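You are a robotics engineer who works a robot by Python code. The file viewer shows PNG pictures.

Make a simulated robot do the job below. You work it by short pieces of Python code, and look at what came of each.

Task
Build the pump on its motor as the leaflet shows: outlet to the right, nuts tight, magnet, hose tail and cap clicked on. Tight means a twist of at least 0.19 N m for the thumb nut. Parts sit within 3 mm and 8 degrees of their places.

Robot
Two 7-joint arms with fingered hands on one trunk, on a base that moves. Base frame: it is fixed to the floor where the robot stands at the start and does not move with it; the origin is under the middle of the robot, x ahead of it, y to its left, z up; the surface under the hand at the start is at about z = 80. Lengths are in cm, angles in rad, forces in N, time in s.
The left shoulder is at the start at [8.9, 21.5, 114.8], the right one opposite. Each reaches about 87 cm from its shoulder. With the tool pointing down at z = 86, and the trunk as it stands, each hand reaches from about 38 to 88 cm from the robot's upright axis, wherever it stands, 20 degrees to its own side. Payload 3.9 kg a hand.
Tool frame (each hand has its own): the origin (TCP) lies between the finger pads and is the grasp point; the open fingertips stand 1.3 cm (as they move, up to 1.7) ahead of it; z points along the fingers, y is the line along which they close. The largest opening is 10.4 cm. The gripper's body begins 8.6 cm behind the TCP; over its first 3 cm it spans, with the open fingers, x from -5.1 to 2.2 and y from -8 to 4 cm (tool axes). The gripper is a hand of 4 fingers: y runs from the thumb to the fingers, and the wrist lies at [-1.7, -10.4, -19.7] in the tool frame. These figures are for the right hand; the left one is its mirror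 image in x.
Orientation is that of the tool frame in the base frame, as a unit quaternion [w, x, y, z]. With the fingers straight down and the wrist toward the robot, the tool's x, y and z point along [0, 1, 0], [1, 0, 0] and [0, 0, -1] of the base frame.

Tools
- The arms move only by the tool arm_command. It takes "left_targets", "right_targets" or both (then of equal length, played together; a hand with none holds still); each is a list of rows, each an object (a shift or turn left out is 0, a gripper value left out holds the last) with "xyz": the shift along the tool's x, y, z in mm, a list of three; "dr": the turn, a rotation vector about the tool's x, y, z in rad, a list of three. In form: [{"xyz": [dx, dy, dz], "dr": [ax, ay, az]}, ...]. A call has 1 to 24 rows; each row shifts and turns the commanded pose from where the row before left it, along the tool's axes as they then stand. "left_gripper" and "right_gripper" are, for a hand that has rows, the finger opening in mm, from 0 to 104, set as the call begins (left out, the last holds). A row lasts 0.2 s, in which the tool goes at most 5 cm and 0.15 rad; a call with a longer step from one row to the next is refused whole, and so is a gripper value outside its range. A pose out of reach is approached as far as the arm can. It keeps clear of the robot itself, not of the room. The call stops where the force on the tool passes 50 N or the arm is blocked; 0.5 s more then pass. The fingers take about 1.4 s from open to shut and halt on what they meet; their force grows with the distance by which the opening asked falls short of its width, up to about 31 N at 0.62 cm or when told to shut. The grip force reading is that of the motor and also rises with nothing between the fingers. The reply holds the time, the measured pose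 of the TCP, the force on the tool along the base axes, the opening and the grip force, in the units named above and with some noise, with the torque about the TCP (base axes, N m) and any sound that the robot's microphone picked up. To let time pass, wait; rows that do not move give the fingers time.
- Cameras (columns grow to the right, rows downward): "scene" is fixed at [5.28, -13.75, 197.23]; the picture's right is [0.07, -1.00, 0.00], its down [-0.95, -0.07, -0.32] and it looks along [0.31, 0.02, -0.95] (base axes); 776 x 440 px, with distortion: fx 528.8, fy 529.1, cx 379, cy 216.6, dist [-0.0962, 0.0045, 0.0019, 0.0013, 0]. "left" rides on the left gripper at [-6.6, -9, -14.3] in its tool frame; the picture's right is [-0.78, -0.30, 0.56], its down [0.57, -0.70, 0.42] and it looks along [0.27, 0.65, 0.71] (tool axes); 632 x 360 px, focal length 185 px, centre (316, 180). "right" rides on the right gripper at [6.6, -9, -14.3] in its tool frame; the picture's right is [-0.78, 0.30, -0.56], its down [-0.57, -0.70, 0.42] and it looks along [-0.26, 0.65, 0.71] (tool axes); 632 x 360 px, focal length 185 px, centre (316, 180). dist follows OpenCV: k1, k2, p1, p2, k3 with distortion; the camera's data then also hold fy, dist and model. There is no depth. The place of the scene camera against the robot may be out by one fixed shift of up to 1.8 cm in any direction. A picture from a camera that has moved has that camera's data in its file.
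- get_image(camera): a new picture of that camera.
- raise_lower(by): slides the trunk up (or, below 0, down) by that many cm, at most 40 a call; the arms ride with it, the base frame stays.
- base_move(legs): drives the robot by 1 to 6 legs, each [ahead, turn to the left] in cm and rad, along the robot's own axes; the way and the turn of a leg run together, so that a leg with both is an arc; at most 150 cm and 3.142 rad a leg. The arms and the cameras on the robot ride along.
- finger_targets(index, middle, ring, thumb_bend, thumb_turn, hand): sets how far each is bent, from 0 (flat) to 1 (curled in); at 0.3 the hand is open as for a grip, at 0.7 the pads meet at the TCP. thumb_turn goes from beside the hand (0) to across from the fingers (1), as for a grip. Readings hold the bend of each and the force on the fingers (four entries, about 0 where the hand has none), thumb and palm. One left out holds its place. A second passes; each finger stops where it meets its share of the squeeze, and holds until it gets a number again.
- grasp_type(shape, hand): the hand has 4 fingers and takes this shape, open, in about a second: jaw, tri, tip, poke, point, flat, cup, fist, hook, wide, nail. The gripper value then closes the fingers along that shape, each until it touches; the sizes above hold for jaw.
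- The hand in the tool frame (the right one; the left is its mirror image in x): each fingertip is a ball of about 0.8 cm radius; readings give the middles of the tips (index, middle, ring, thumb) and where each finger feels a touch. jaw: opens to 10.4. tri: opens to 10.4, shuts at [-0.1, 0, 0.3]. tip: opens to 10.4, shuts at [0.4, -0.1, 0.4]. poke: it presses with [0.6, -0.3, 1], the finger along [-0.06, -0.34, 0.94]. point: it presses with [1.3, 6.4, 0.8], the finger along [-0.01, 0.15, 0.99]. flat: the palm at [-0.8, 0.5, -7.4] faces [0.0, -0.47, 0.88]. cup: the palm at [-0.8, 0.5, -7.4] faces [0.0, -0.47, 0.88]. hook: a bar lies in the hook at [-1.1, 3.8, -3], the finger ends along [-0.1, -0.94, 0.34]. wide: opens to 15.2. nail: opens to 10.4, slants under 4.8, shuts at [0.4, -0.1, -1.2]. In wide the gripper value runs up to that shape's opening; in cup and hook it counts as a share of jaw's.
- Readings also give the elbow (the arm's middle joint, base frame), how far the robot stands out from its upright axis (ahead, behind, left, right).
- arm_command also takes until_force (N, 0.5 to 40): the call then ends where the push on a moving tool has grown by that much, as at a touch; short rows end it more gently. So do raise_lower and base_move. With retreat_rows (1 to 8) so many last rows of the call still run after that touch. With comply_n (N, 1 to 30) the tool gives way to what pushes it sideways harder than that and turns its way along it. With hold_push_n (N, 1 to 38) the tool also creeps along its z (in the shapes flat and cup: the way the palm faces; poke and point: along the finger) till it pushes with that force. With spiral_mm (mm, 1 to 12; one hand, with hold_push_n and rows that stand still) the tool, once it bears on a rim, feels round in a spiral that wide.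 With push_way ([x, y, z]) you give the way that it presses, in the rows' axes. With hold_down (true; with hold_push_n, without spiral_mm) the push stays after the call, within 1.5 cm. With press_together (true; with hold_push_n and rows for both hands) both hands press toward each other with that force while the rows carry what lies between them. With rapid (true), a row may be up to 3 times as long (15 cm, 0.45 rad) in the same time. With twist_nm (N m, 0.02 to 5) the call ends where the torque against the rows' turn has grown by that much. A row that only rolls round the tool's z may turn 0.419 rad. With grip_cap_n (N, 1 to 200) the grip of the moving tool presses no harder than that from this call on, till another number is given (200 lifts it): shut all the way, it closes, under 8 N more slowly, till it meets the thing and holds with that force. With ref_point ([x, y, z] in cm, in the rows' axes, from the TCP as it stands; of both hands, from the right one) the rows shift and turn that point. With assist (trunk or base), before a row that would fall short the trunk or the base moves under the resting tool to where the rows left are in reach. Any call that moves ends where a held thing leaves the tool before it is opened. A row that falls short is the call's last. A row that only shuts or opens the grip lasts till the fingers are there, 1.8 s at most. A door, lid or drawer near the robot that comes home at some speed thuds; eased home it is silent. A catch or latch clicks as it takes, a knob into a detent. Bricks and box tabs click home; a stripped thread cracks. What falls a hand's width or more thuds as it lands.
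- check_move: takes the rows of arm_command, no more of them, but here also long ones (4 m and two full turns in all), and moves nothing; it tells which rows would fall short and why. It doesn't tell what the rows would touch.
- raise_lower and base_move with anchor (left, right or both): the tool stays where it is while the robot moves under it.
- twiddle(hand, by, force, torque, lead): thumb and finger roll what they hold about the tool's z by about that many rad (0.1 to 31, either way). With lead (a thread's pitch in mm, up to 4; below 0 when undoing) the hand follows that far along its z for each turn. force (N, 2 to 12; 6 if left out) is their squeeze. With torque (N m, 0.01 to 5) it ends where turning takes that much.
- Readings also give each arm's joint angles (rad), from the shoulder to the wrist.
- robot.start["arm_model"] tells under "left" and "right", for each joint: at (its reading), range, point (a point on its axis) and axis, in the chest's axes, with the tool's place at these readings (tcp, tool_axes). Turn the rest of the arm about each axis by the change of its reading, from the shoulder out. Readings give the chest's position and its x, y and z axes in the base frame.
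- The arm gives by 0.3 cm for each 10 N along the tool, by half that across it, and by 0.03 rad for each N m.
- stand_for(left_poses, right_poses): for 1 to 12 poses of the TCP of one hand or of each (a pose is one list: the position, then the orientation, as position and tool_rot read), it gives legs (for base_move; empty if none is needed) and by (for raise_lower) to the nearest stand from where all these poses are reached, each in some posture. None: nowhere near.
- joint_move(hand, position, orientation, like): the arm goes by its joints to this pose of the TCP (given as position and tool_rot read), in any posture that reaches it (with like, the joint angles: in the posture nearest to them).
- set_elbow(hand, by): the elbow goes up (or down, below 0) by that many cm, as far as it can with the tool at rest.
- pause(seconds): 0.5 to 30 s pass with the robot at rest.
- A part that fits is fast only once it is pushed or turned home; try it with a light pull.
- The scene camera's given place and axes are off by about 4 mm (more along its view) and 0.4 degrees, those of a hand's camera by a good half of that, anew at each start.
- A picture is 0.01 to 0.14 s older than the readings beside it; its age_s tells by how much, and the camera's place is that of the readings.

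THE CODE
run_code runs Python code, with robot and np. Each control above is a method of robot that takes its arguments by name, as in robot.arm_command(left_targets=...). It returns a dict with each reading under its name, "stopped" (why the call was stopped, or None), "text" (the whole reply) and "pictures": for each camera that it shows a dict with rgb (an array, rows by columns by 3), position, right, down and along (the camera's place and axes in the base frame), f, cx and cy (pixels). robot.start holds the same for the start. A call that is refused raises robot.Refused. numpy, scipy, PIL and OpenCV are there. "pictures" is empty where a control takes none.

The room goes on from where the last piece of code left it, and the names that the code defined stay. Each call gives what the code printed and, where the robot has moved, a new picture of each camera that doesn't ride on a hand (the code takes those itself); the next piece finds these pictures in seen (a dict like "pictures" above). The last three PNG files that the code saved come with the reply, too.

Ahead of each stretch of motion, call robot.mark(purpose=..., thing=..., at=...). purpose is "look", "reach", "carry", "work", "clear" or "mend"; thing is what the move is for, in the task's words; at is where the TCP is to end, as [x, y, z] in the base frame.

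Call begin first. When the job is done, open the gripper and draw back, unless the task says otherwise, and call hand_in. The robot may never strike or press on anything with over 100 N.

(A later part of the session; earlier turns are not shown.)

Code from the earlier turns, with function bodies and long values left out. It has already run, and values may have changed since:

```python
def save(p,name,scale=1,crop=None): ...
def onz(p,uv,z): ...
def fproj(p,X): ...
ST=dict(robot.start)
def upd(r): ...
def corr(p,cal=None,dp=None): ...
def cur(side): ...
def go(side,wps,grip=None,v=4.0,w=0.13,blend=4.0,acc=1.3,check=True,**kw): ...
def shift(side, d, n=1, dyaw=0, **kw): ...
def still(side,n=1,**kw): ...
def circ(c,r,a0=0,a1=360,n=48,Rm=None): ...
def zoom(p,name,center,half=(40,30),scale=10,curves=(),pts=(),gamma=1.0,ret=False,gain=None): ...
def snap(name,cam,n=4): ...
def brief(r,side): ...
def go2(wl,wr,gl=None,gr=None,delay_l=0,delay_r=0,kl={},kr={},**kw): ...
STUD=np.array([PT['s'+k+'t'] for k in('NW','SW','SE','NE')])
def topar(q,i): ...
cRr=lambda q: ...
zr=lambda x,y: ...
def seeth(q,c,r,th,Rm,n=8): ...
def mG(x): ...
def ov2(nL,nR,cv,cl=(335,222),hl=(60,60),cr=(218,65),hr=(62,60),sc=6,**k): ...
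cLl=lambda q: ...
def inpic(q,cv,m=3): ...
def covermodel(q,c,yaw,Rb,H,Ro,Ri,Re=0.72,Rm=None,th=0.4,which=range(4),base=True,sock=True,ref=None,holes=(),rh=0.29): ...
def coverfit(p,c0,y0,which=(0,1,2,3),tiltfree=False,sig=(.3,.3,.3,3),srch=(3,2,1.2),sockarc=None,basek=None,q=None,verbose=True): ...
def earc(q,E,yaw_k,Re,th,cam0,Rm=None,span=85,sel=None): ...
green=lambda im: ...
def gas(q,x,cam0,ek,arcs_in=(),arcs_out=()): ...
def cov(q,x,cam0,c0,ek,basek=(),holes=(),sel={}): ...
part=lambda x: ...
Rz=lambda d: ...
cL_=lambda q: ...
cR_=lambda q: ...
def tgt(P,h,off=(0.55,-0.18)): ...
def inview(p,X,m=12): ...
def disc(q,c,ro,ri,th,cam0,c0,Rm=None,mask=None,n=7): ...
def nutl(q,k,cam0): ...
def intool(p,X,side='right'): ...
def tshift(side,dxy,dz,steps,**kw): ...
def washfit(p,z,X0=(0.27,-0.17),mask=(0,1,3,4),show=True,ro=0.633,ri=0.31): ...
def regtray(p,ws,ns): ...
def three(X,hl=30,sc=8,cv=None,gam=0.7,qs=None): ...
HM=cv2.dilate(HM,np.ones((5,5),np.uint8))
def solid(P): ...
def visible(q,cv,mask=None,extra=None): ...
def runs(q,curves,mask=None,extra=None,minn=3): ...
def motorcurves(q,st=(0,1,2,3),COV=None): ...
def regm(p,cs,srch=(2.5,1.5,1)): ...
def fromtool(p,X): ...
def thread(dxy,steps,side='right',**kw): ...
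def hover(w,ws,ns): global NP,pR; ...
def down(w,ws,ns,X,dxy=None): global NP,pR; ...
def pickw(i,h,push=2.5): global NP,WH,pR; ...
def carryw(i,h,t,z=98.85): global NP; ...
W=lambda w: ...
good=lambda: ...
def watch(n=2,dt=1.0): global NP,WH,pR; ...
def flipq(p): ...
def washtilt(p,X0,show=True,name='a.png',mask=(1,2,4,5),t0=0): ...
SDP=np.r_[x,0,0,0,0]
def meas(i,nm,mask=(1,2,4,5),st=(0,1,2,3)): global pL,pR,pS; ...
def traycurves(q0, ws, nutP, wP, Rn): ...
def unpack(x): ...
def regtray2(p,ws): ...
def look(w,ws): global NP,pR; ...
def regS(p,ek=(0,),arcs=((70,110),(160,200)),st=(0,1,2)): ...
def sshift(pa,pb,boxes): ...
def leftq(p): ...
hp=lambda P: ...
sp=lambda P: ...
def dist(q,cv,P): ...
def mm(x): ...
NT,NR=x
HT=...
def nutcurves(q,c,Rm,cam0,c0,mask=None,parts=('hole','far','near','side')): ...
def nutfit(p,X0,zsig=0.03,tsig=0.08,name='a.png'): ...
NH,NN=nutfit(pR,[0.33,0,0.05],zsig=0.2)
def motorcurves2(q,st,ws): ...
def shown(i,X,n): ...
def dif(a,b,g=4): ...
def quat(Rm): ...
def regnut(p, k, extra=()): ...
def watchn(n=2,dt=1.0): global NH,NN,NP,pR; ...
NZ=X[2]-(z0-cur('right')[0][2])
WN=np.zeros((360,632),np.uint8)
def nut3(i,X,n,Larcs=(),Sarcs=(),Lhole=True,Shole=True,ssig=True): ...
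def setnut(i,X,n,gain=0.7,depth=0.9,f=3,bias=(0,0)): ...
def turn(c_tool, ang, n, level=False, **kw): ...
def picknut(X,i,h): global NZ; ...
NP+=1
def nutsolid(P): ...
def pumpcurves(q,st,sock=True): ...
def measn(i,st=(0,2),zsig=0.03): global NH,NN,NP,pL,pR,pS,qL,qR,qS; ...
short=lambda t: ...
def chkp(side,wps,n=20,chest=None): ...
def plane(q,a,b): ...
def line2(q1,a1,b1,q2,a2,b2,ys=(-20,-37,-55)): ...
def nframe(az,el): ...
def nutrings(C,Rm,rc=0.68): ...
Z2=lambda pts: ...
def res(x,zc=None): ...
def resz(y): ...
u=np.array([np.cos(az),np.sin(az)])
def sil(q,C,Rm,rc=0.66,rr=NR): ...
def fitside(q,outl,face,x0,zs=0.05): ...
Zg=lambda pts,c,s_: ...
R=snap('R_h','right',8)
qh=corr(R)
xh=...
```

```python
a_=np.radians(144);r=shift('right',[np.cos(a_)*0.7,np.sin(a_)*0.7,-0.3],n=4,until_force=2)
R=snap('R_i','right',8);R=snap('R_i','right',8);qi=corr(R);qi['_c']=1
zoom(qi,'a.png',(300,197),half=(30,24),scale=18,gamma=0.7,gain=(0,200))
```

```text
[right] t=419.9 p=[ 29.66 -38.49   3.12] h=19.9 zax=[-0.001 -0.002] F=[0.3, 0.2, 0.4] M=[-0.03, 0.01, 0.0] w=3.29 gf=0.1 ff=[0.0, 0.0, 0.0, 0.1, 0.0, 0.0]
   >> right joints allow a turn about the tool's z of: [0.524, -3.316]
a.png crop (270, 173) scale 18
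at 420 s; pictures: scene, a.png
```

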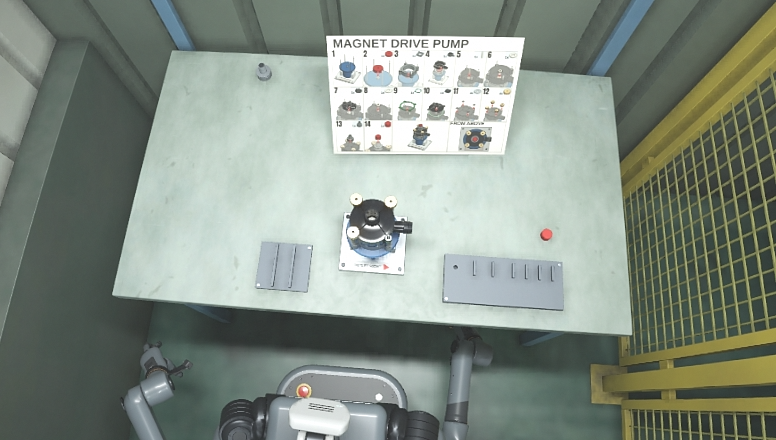

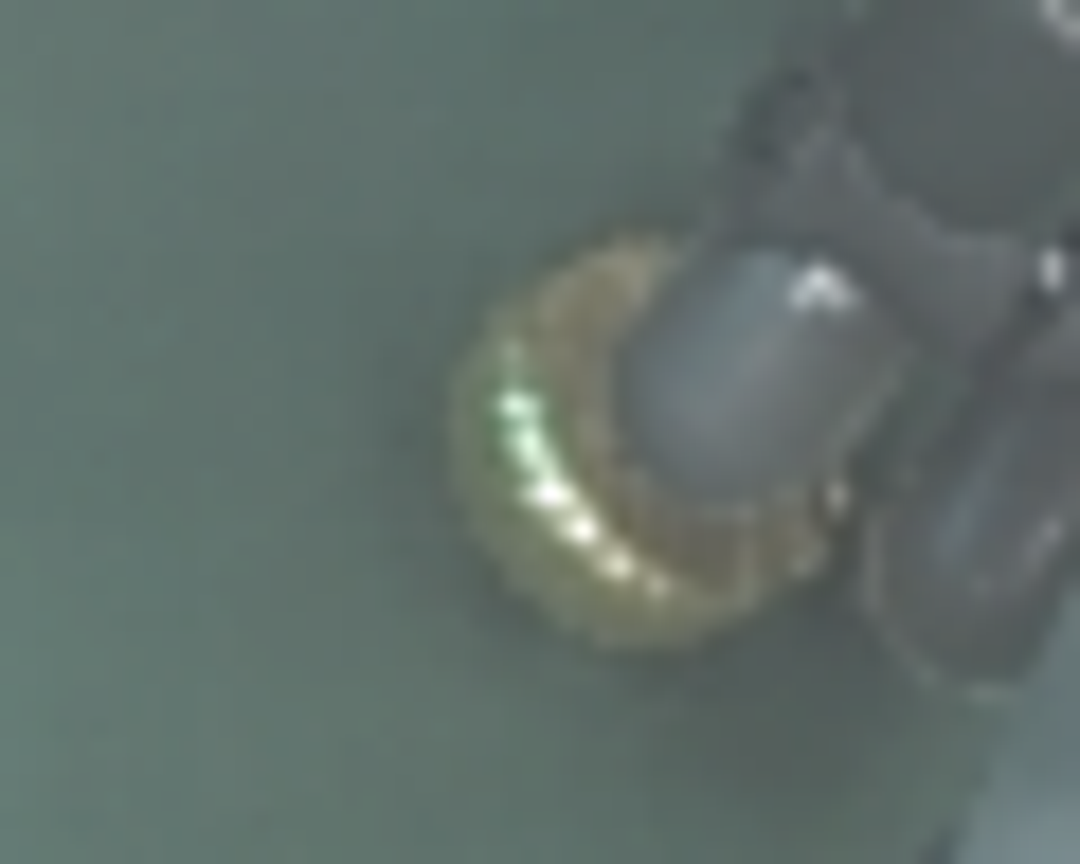

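```python
R=snap('R_i','right',8);qi=corr(R)
T=onz(qi,(307.3,196.3),1.53);print(T,intool(R,T))
t=tgt(T,20,(-0.2,0.03));p0=cur('right')[0]
robot.mark(purpose='reach',thing='thumb nut on the floor',at=[*t,1.45])
r=go('right',[(p0[0],p0[1],4.1,20),(t[0],t[1],4.1,20),(t[0],t[1],3.3,20)],v=1.5,acc=0.6,blend=0.6)
pR=snap('R_j','right',12);X0=intool(pR,T);print(X0)
X,n=nutfit(pR,X0,zsig=0.05);print(X,n)
```

```text
[ 32.031 -37.005   1.53 ] [0.557 2.811 1.571]
[right] t=421.3 p=[ 31.87 -36.71   3.38] h=20.0 zax=[-0.002 -0.001] F=[-0.1, -0.7, -0.5] M=[-0.03, 0.03, 0.02] w=3.29 gf=0.0 ff=[0.1, 0.0, 0.0, 0.0, 0.1, 0.1]
   >> right joints allow a turn about the tool's z of: [0.349, -3.316]
[-0.366  0.125  1.759]
a.png crop (281, 194) scale 16
[-0.362  0.184  1.763] [-0.019  0.011 -1.   ]
at 421 s; pictures: scene, a.png
```

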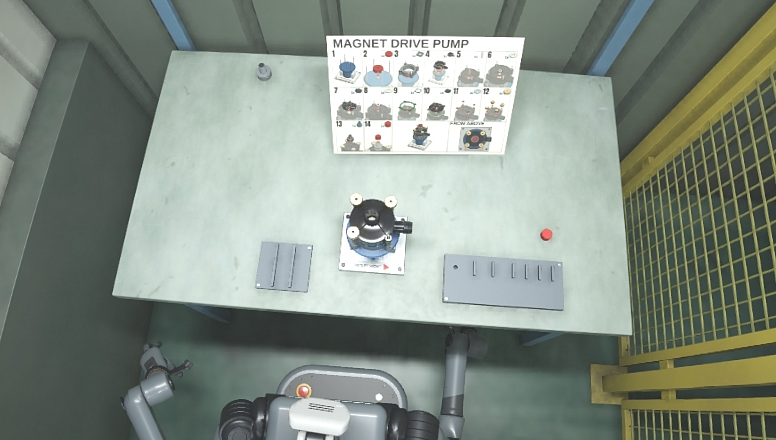

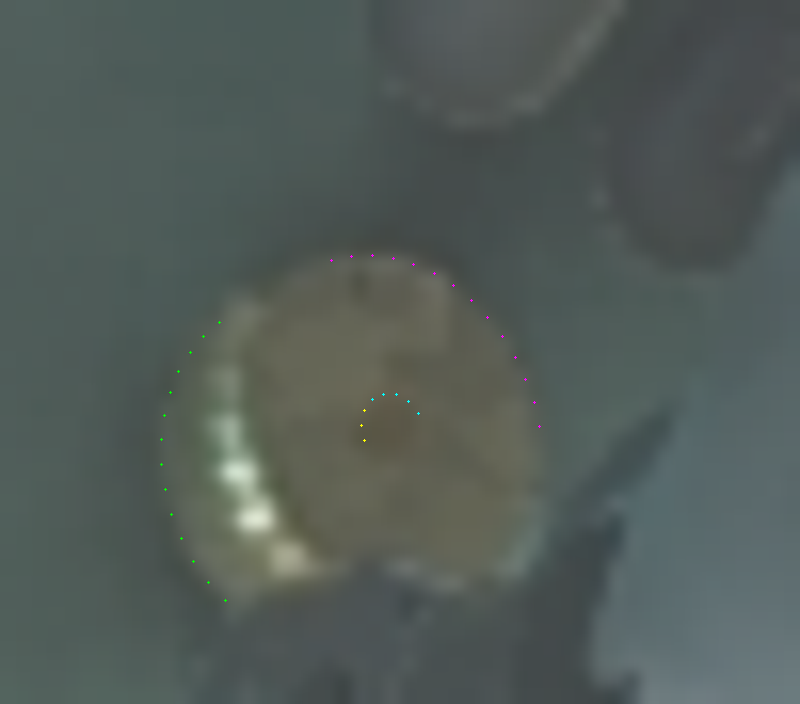

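```python
ok,t=picknut(X,2,125);print(ok,t)
```

```text
[right] t=422.6 p=[ 32.07 -36.96   1.47] h=20.0 zax=[-0.002 -0.002] F=[0.1, 0.5, 0.4] M=[-0.02, 0.01, -0.02] w=3.29 gf=0.1 ff=[0.0, 0.1, 0.1, 0.0, 0.0, 0.0]
   >> right joints allow a turn about the tool's z of: [0.349, -3.316]
NZ -0.15046542602348434
[right] t=425.0 p=[ 32.11 -36.9    1.5 ] h=20.0 zax=[-0.    -0.002] F=[0.01, 0.15, 0.04] M=[-0.02, 0.01, 0.01] w=1.77 gf=7.6 ff=[3.4, 2.9, 0.0, 0.0, 6.2, 0.0]
   touch [[0.53, 1.23, 0.42], [-0.67, 1.12, 0.35], None, [-0.14, -1.09, 0.35]]
   >> right joints allow a turn about the tool's z of: [0.349, -3.316]
   tips [[0.8, 1.71, 0.43], [-1.12, 1.51, 0.42], [-2.98, -0.58, -6.36], [-0.03, -1.66, 0.31]]
[right] t=425.6 p=[ 32.09 -36.92   2.17] h=20.0 zax=[-0.    -0.003] F=[0.0, -0.9, -0.4] M=[0.01, 0.02, 0.0] w=1.74 gf=7.6 ff=[3.3, 2.9, 0.0, 0.0, 6.3, 0.0]
   touch [[0.56, 1.18, 0.42], [-0.71, 1.12, 0.37], None, [-0.17, -1.1, 0.31]]
   >> right joints allow a turn about the tool's z of: [0.349, -3.316]
425.6 [-0.141  0.166 -0.136] [-0.018  0.051 -0.999] [[0.56, 1.18, 0.42], [-0.71, 1.12, 0.37], None, [-0.17, -1.1, 0.31]] [3.3, 2.9, 0.0, 0.0, 6.3, 0.0] 1.74
crop (288, 192) scale 10
426.6 [-0.182  0.106 -0.136] [-0.056  0.013 -0.998] [[0.51, 1.24, 0.37], [-0.66, 1.13, 0.36], None, [-0.06, -1.06, 0.19]] [3.5, 2.9, 0.1, 0.0, 6.2, 0.1] 1.74
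crop (288, 192) scale 10
True [ 35.093 -11.859]
at 427 s; pictures: scene, a.png
```

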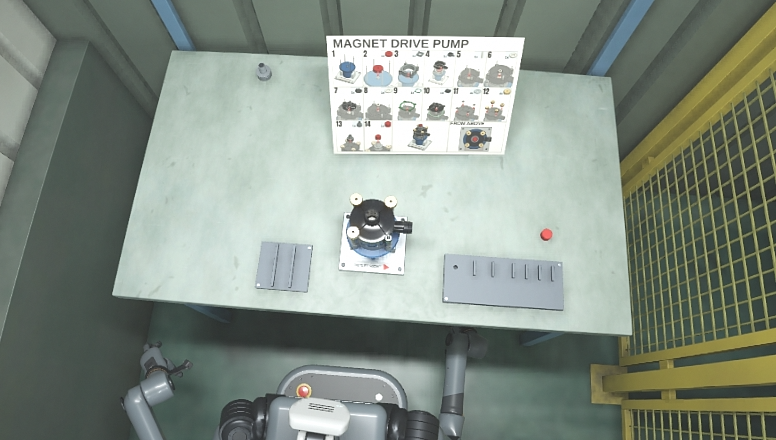

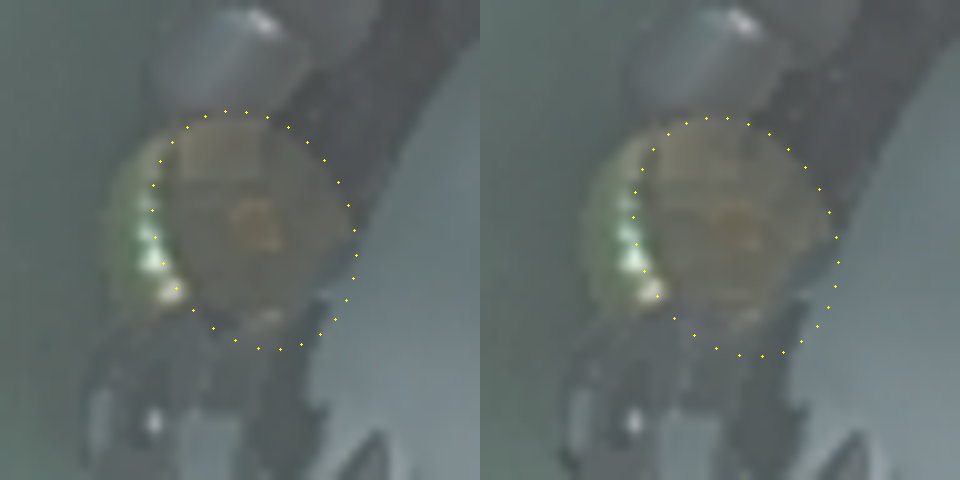

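```python
robot.mark(purpose='carry',thing='thumb nut (from the floor to its stud)',at=[*t,99.15])
r=go('right',[(32,-37,8,20),(20,-46,22,20),(10,-53,39,20)],v=3.0,w=0.09,acc=0.5)
print(ST['stands out'],ST['right_elbow'],ST['left_elbow'],ST['chest position']);watchn(0)
```

```text
[right] t=431.2 p=[  9.97 -53.08  38.88] h=20.0 zax=[0.003 0.005] F=[0.8, -0.5, 0.5] M=[-0.01, 0.02, 0.02] w=1.61 gf=7.8 ff=[4.2, 3.2, 0.1, 0.1, 6.9, 0.1]
   touch [[0.47, 1.11, 0.49], [-0.68, 1.13, 0.42], None, [-0.06, -1.07, 0.36]]
   >> right joints allow a turn about the tool's z of: [0.524, -1.92]
[25.9, 26.3, 60.2, 63.3] [-24.82, -37.68, 46.05] [-28.56, 32.94, 47.55] [-9.84, -0.07, 58.73]
431.2 [-0.148  0.114 -0.135] [-0.001 -0.008 -1.   ] [[0.47, 1.11, 0.49], [-0.68, 1.13, 0.42], None, [-0.06, -1.07, 0.36]] [4.2, 3.2, 0.1, 0.1, 6.9, 0.1] 1.61
crop (288, 192) scale 10
at 431 s; pictures: scene, a.png
```

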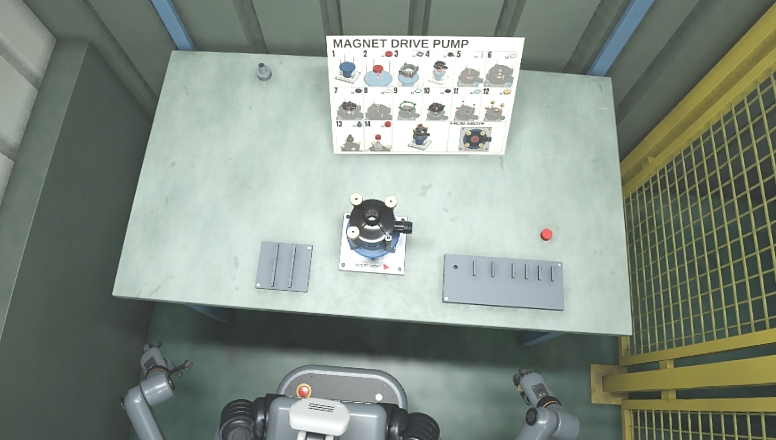

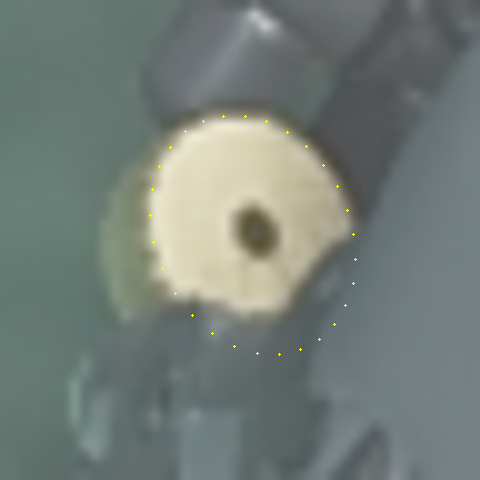

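```python
r=upd(robot.raise_lower(by=32));print(r['stopped'],ST['chest position'],ST['right_finger forces'],ST['clock'])
if not r['stopped']:
    r=upd(robot.raise_lower(by=32));print(r['stopped'],ST['chest position'],ST['right_finger forces'],ST['clock'])
watchn(0);print(cur('right')[0],cur('left')[0])
```

```text
None [-9.84, 0.05, 90.5] [4.9, 2.7, 0.0, 0.1, 6.9, 0.0] 435.7
None [-9.91, 0.07, 122.61] [3.8, 3.9, 0.1, 0.1, 7.1, 0.0] 440.4
440.4 [-0.14   0.194 -0.134] [-0.001  0.048 -0.999] [[0.5, 1.19, 0.41], [-0.76, 1.09, 0.4], None, [-0.13, -0.96, 0.33]] [3.8, 3.9, 0.1, 0.1, 7.1, 0.0] 1.65
crop (288, 192) scale 10
[ 10.039 -53.041 102.794] [10.152 53.029 99.983]
at 440 s; pictures: scene, a.png
```

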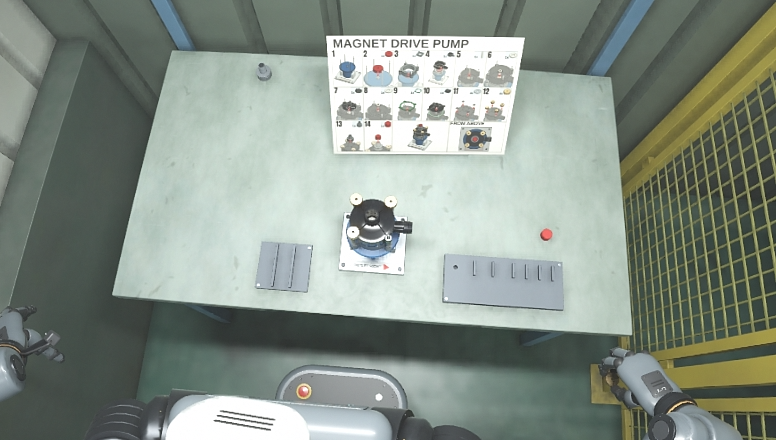

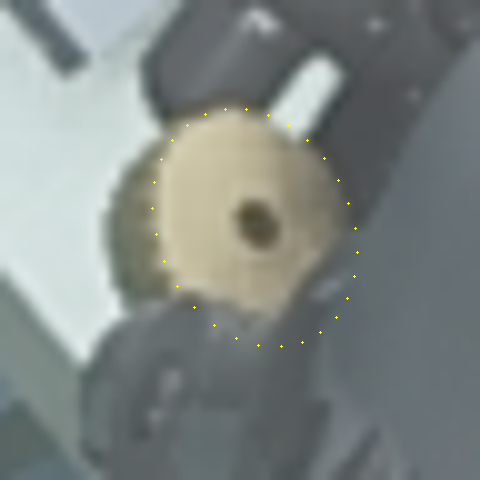

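```python
h=128;t=tgt(STUD[2],h,(-0.14,0.12))
wr=[(30,-36,103.5,65),(t[0],t[1]-2,103.3,h-3),(t[0],t[1],101.0,h)]
wl=[(32,35,104,10),(39,11,104,-28)]
print(chkp('right',wr),chkp('left',wl))
r=go2(wl,wr,kr=dict(v=2.8,w=0.1,acc=0.5,blend=3.0),kl=dict(v=3.2))
watchn(0)
L=snap('L_c','left',8);save(L,'l.png',2);save(pR,'r.png',2)
```

```text
OK OK
[left] t=446.4 p=[ 38.96  10.98 103.9 ] h=-27.9 zax=[-0.002  0.002] F=[0.0, 0.2, -0.3] M=[0.01, 0.0, -0.03] w=10.14 gf=0.1 ff=[0.0, 0.1, 0.0, 0.0, 0.1, 0.1]
   >> left joints allow a turn about the tool's z of: [0.175, -5.76] | right joints allow a turn about the tool's z of: [2.443, -2.269]
[right] t=446.4 p=[ 35.02 -11.89 101.05] h=127.9 zax=[-0.001  0.001] F=[-0.3, 0.5, 0.3] M=[0.02, -0.04, -0.03] w=1.77 gf=6.0 ff=[2.9, 2.6, 0.0, 0.1, 4.7, 0.0]
   touch [[0.45, 1.13, 0.42], [-0.73, 1.16, 0.31], None, [-0.1, -1.06, 0.3]]
   >> left joints allow a turn about the tool's z of: [0.175, -5.76] | right joints allow a turn about the tool's z of: [2.443, -2.269]
446.4 [-0.188  0.115 -0.136] [-0.023  0.013 -1.   ] [[0.45, 1.13, 0.42], [-0.73, 1.16, 0.31], None, [-0.1, -1.06, 0.3]] [2.9, 2.6, 0.0, 0.1, 4.7, 0.0] 1.77
crop (288, 192) scale 10
at 446 s; pictures: scene, a.png, l.png, r.png
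```

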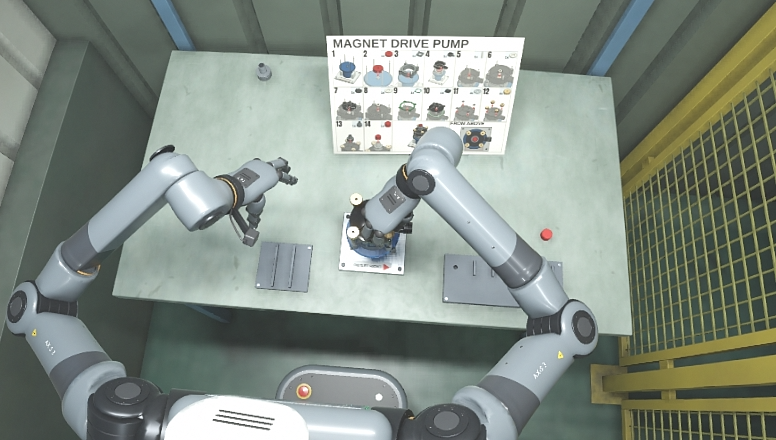

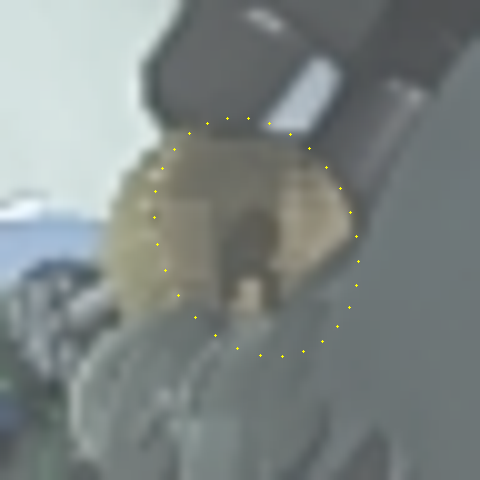

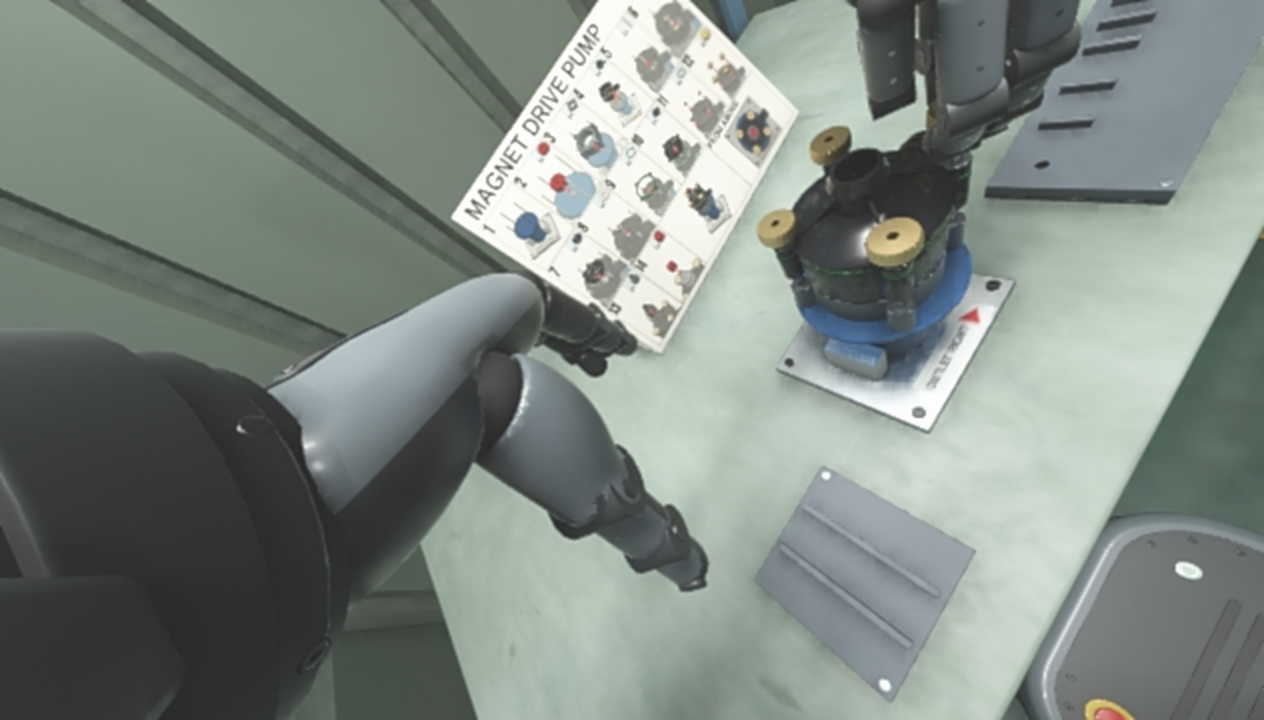

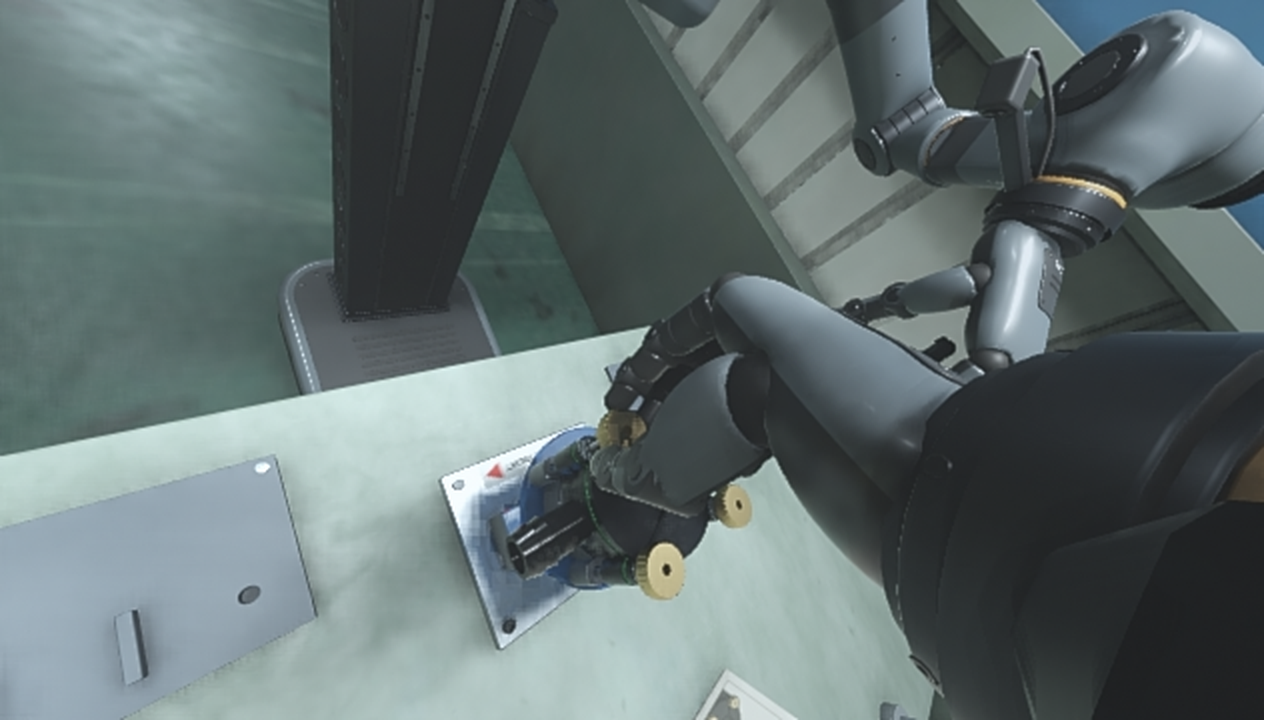

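```python
pR=snap('R%d'%NP,'right',n=16);pS=snap('SS%d'%NP,'scene',n=16);pL=snap('LL%d'%NP,'left',n=16);NP+=1;pS['dp']=SDP
q0=corr(pR);cs=runs(q0,pumpcurves(q0,(2,),sock=False),HT|WN|HM,extra=nutsolid);cvR=regm(pR,cs,srch=(3,2,1.5,1))
print(pR['dp'])
NH,NN=nutfit(pR,[NH[0],NH[1],NZ],zsig=0.03,name=None);X=fromtool(pR,NH);n=fromtool(pR,NH+NN)-X
print('tool',NH,'axis',n,'bottom off',X-n*1.53-STUD[2])
qR=cvR[0][0]
zoom(qR,'a.png',(305,255),half=(75,60),scale=9,gamma=0.7,curves=[c_[1] for c_ in cvR]+[circ(X,NR),circ(X,0.25,n=10)])
```

```text
[-0.061  0.095 -0.061  0.002 -0.002  0.   ]
tool [-0.188  0.116 -0.135] axis [0.008 0.024 1.   ] bottom off [-0.004 -0.027  0.92 ]
a.png crop (230, 195) scale 9
at 446 s; pictures: a.png
```

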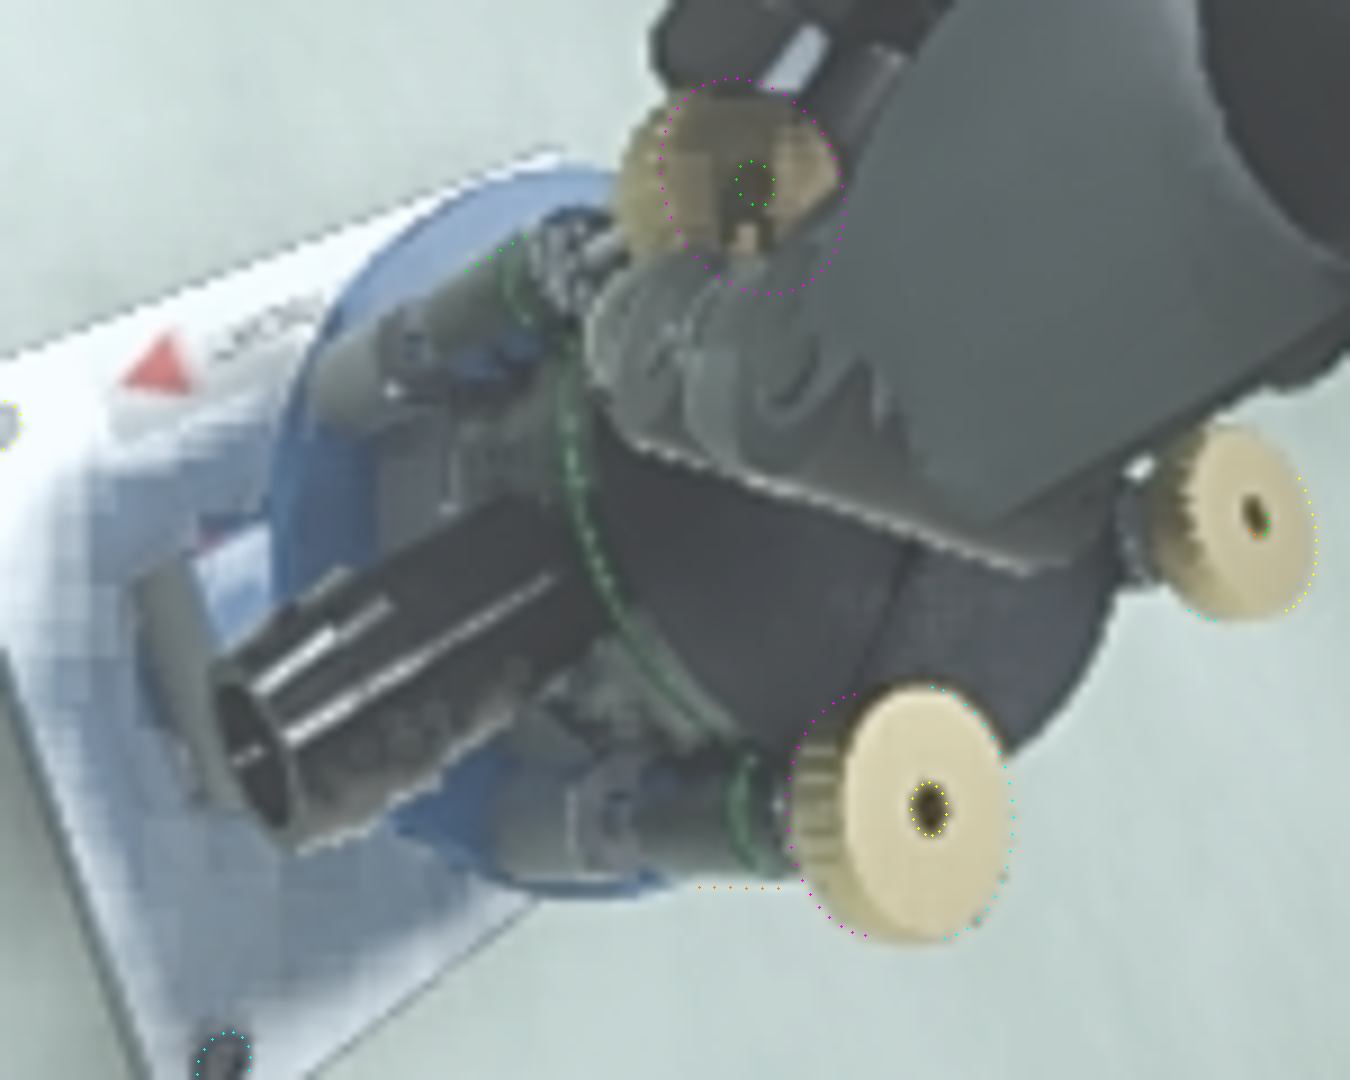

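```python
q0=corr(pL);cs=runs(q0,pumpcurves(q0,(),sock=True),None,extra=nutsolid)
# leave out what the right hand hides
cs=[(c_,o) for c_,o in cs if not((fproj(q0,c_)[:,0]>455)&(fproj(q0,c_)[:,1]<85)).any()]
cvL=regm(pL,cs,srch=(3,2,1.5,1));print(pL['dp']);qL=cvL[0][0]
qS=corr(pS);qS['_c']=1
shown(2,X,n)
zoom(qL,'b.png',(445,115),half=(70,60),scale=9,gamma=0.7,curves=[c_[1] for c_ in cvL])
```

```text
[ 0.092  0.055  0.043  0.002 -0.001 -0.003]
crop (284, 194) scale 10
crop (458, 39) scale 12
crop (376, 219) scale 20
b.png crop (375, 55) scale 9
at 446 s; pictures: a.png, b.png
```

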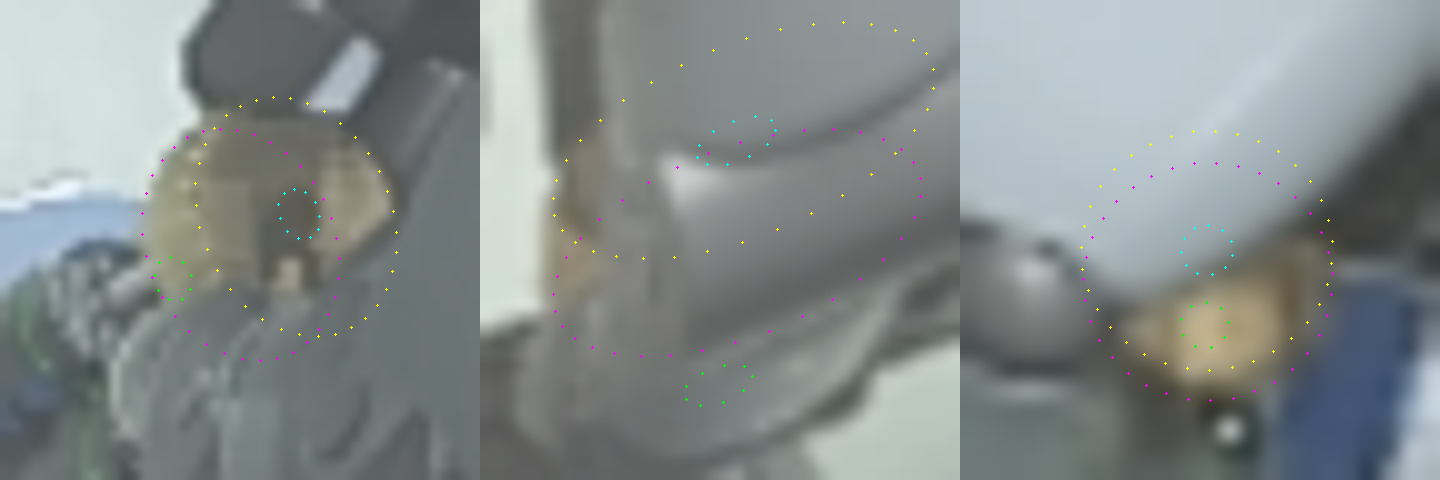

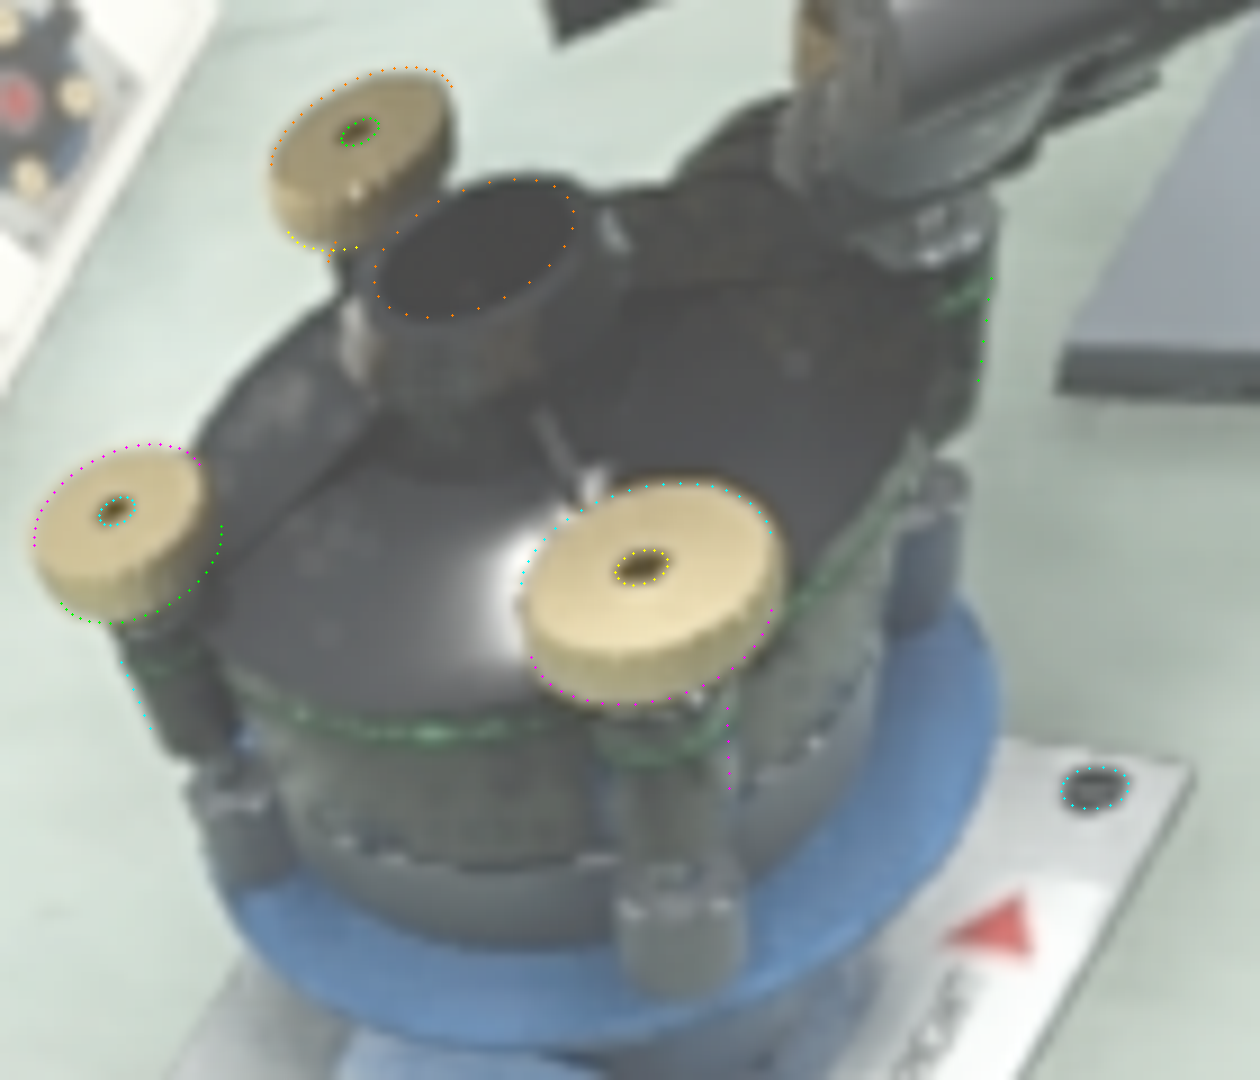

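```python
r=setnut(2,X,n,gain=0.6,depth=1.3,bias=(-0.01,0));watchn(0)
```

```text
[right] t=449.1 p=[ 35.01 -11.95  99.32] h=128.1 zax=[0.006 0.014] F=[0.0, -1.5, 0.2] M=[-0.01, 0.03, 0.0] w=1.89 gf=6.3 ff=[3.3, 3.1, 0.0, 0.0, 5.7, 0.1]
   touch [[0.49, 1.14, 0.42], [-0.76, 1.2, 0.29], None, [-0.1, -1.13, 0.39]]
   >> right joints allow a turn about the tool's z of: [2.618, -2.269] | stopped in row 10 (right hand): the force on the tool changed by as much as was asked; the commanded pose now lies on the row's line, as far along as the tool got
nut bottom below stud top 0.8012275566073555
449.1 [-0.175  0.182 -0.136] [-0.016  0.015 -1.   ] [[0.49, 1.14, 0.42], [-0.76, 1.2, 0.29], None, [-0.1, -1.13, 0.39]] [3.3, 3.1, 0.0, 0.0, 5.7, 0.1] 1.89
crop (288, 192) scale 10
at 449 s; pictures: scene, a.png
```

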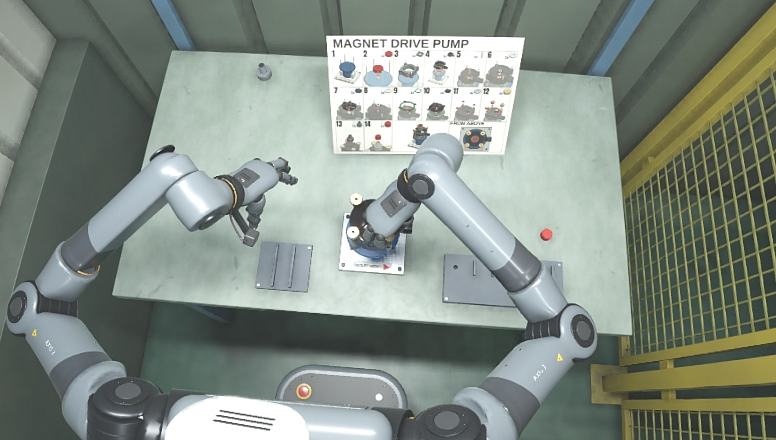

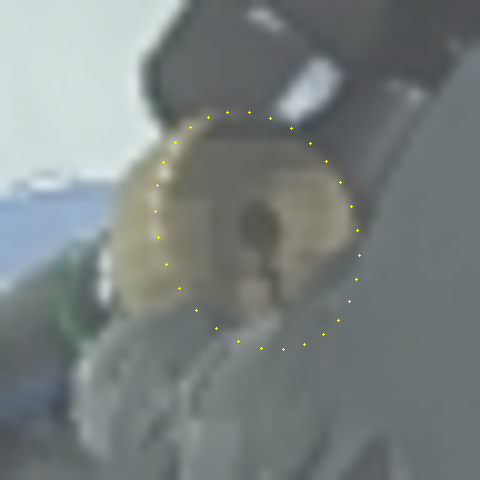

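```python
robot.mark(purpose='work',thing='thumb nut (start on its thread)',at=list(cur('right')[0]))
r=turn((-0.17,0.1,0),30,5,twist_nm=0.12)
watchn(0)
```

```text
[right] t=450.6 p=[ 35.   -11.91  99.36] h=98.1 zax=[0.011 0.008] F=[-0.9, -1.0, 0.6] M=[-0.01, -0.01, 0.01] w=1.73 gf=7.9 ff=[2.5, 2.0, 0.0, 0.0, 6.1, 0.1]
   touch [[0.61, 1.12, 0.36], [-0.8, 1.0, 0.32], None, [0.05, -1.0, 0.2]]
   >> right joints allow a turn about the tool's z of: [2.094, -2.793]
450.6 [-0.215  0.184 -0.137] [-0.025 -0.001 -1.   ] [[0.61, 1.12, 0.36], [-0.8, 1.0, 0.32], None, [0.05, -1.0, 0.2]] [2.5, 2.0, 0.0, 0.0, 6.1, 0.1] 1.73
crop (288, 192) scale 10
at 451 s; pictures: scene, a.png
```

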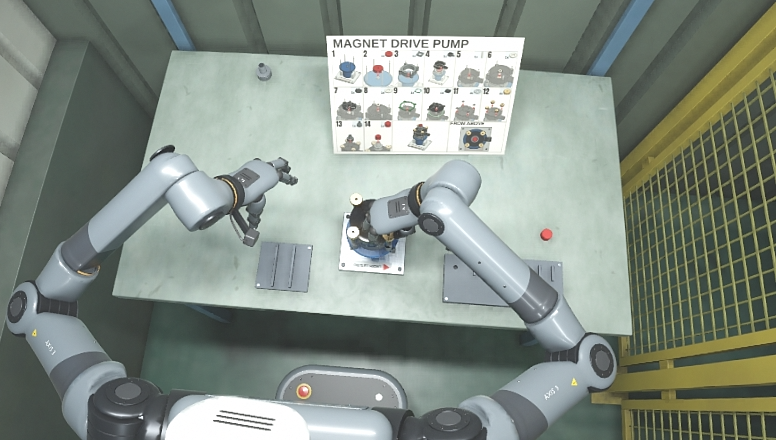

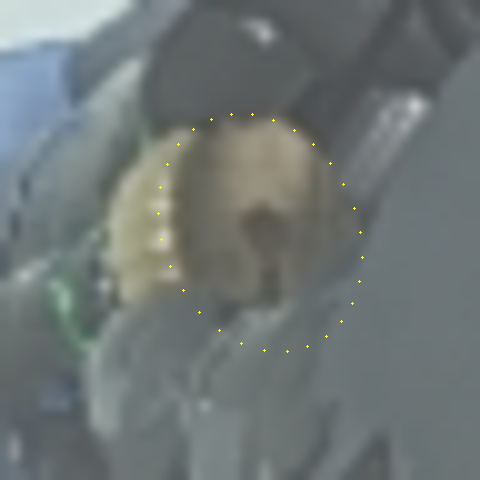

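```python
robot.mark(purpose='clear',thing='thumb nut',at=[35,-11.9,102.5])
r=still('right',2,grip=32,quiet=True)
t=tgt(STUD[2],128,(0.38,0.0));p0=cur('right')[0]
r=go('right',[(p0[0],p0[1],101.3,100),(t[0],t[1],102.6,128)],v=1.5,w=0.14,acc=0.8,blend=1.0)
robot.mark(purpose='reach',thing='thumb nut',at=[*t,99.25])
r=upd(robot.grasp_type(shape='tip',hand='right'));brief(r,'right');print(ST['right_fingertips'])
r=go('right',[(t[0],t[1],101.2,128)],grip=33,v=0.4,acc=0.4)
print(ST['right_fingertips'])
pR=snap('R%d'%NP,'right',n=12);pL=snap('LL%d'%NP,'left',n=12);NP+=1
zoom(pR,'a.png',(305,235),half=(60,50),scale=10,gamma=0.7);save(pL,'l.png',2)
```

```text
[right] t=453.7 p=[ 35.59 -11.52 102.58] h=128.0 zax=[0.001 0.006] F=[0.4, -0.6, 0.3] M=[-0.01, 0.0, -0.03] w=3.16 gf=0.1 ff=[0.0, 0.1, 0.0, 0.0, 0.1, 0.0]
   >> right joints allow a turn about the tool's z of: [2.443, -2.269]
[right] t=454.6 p=[ 35.57 -11.53 102.58] h=127.9 zax=[0.    0.006] F=[0.1, 0.0, 0.3] M=[0.0, -0.01, 0.02] w=9.06 gf=0.0 ff=[0.1, 0.1, 0.0, 0.1, 0.0, 0.0]
[[1.27, 5.79, 0.3], [-1.16, -0.43, -4.13], [-3.02, -0.73, -5.44], [-0.02, -5.91, 0.14]]
[right] t=455.9 p=[ 35.5  -11.6  101.23] h=127.8 zax=[ 0.002 -0.002] F=[0.0, -0.3, -0.5] M=[-0.03, 0.01, -0.01] w=3.79 gf=3.3 ff=[0.0, 0.0, 0.0, 0.0, 0.0, 0.1]
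   >> right joints allow a turn about the tool's z of: [3.491, -2.269]
[[0.86, 2.54, 0.39], [-1.07, -0.33, -4.59], [-3.02, -0.73, -5.44], [0.02, -2.9, 0.3]]
a.png crop (245, 185) scale 10
at 456 s; pictures: scene, a.png, l.png
```

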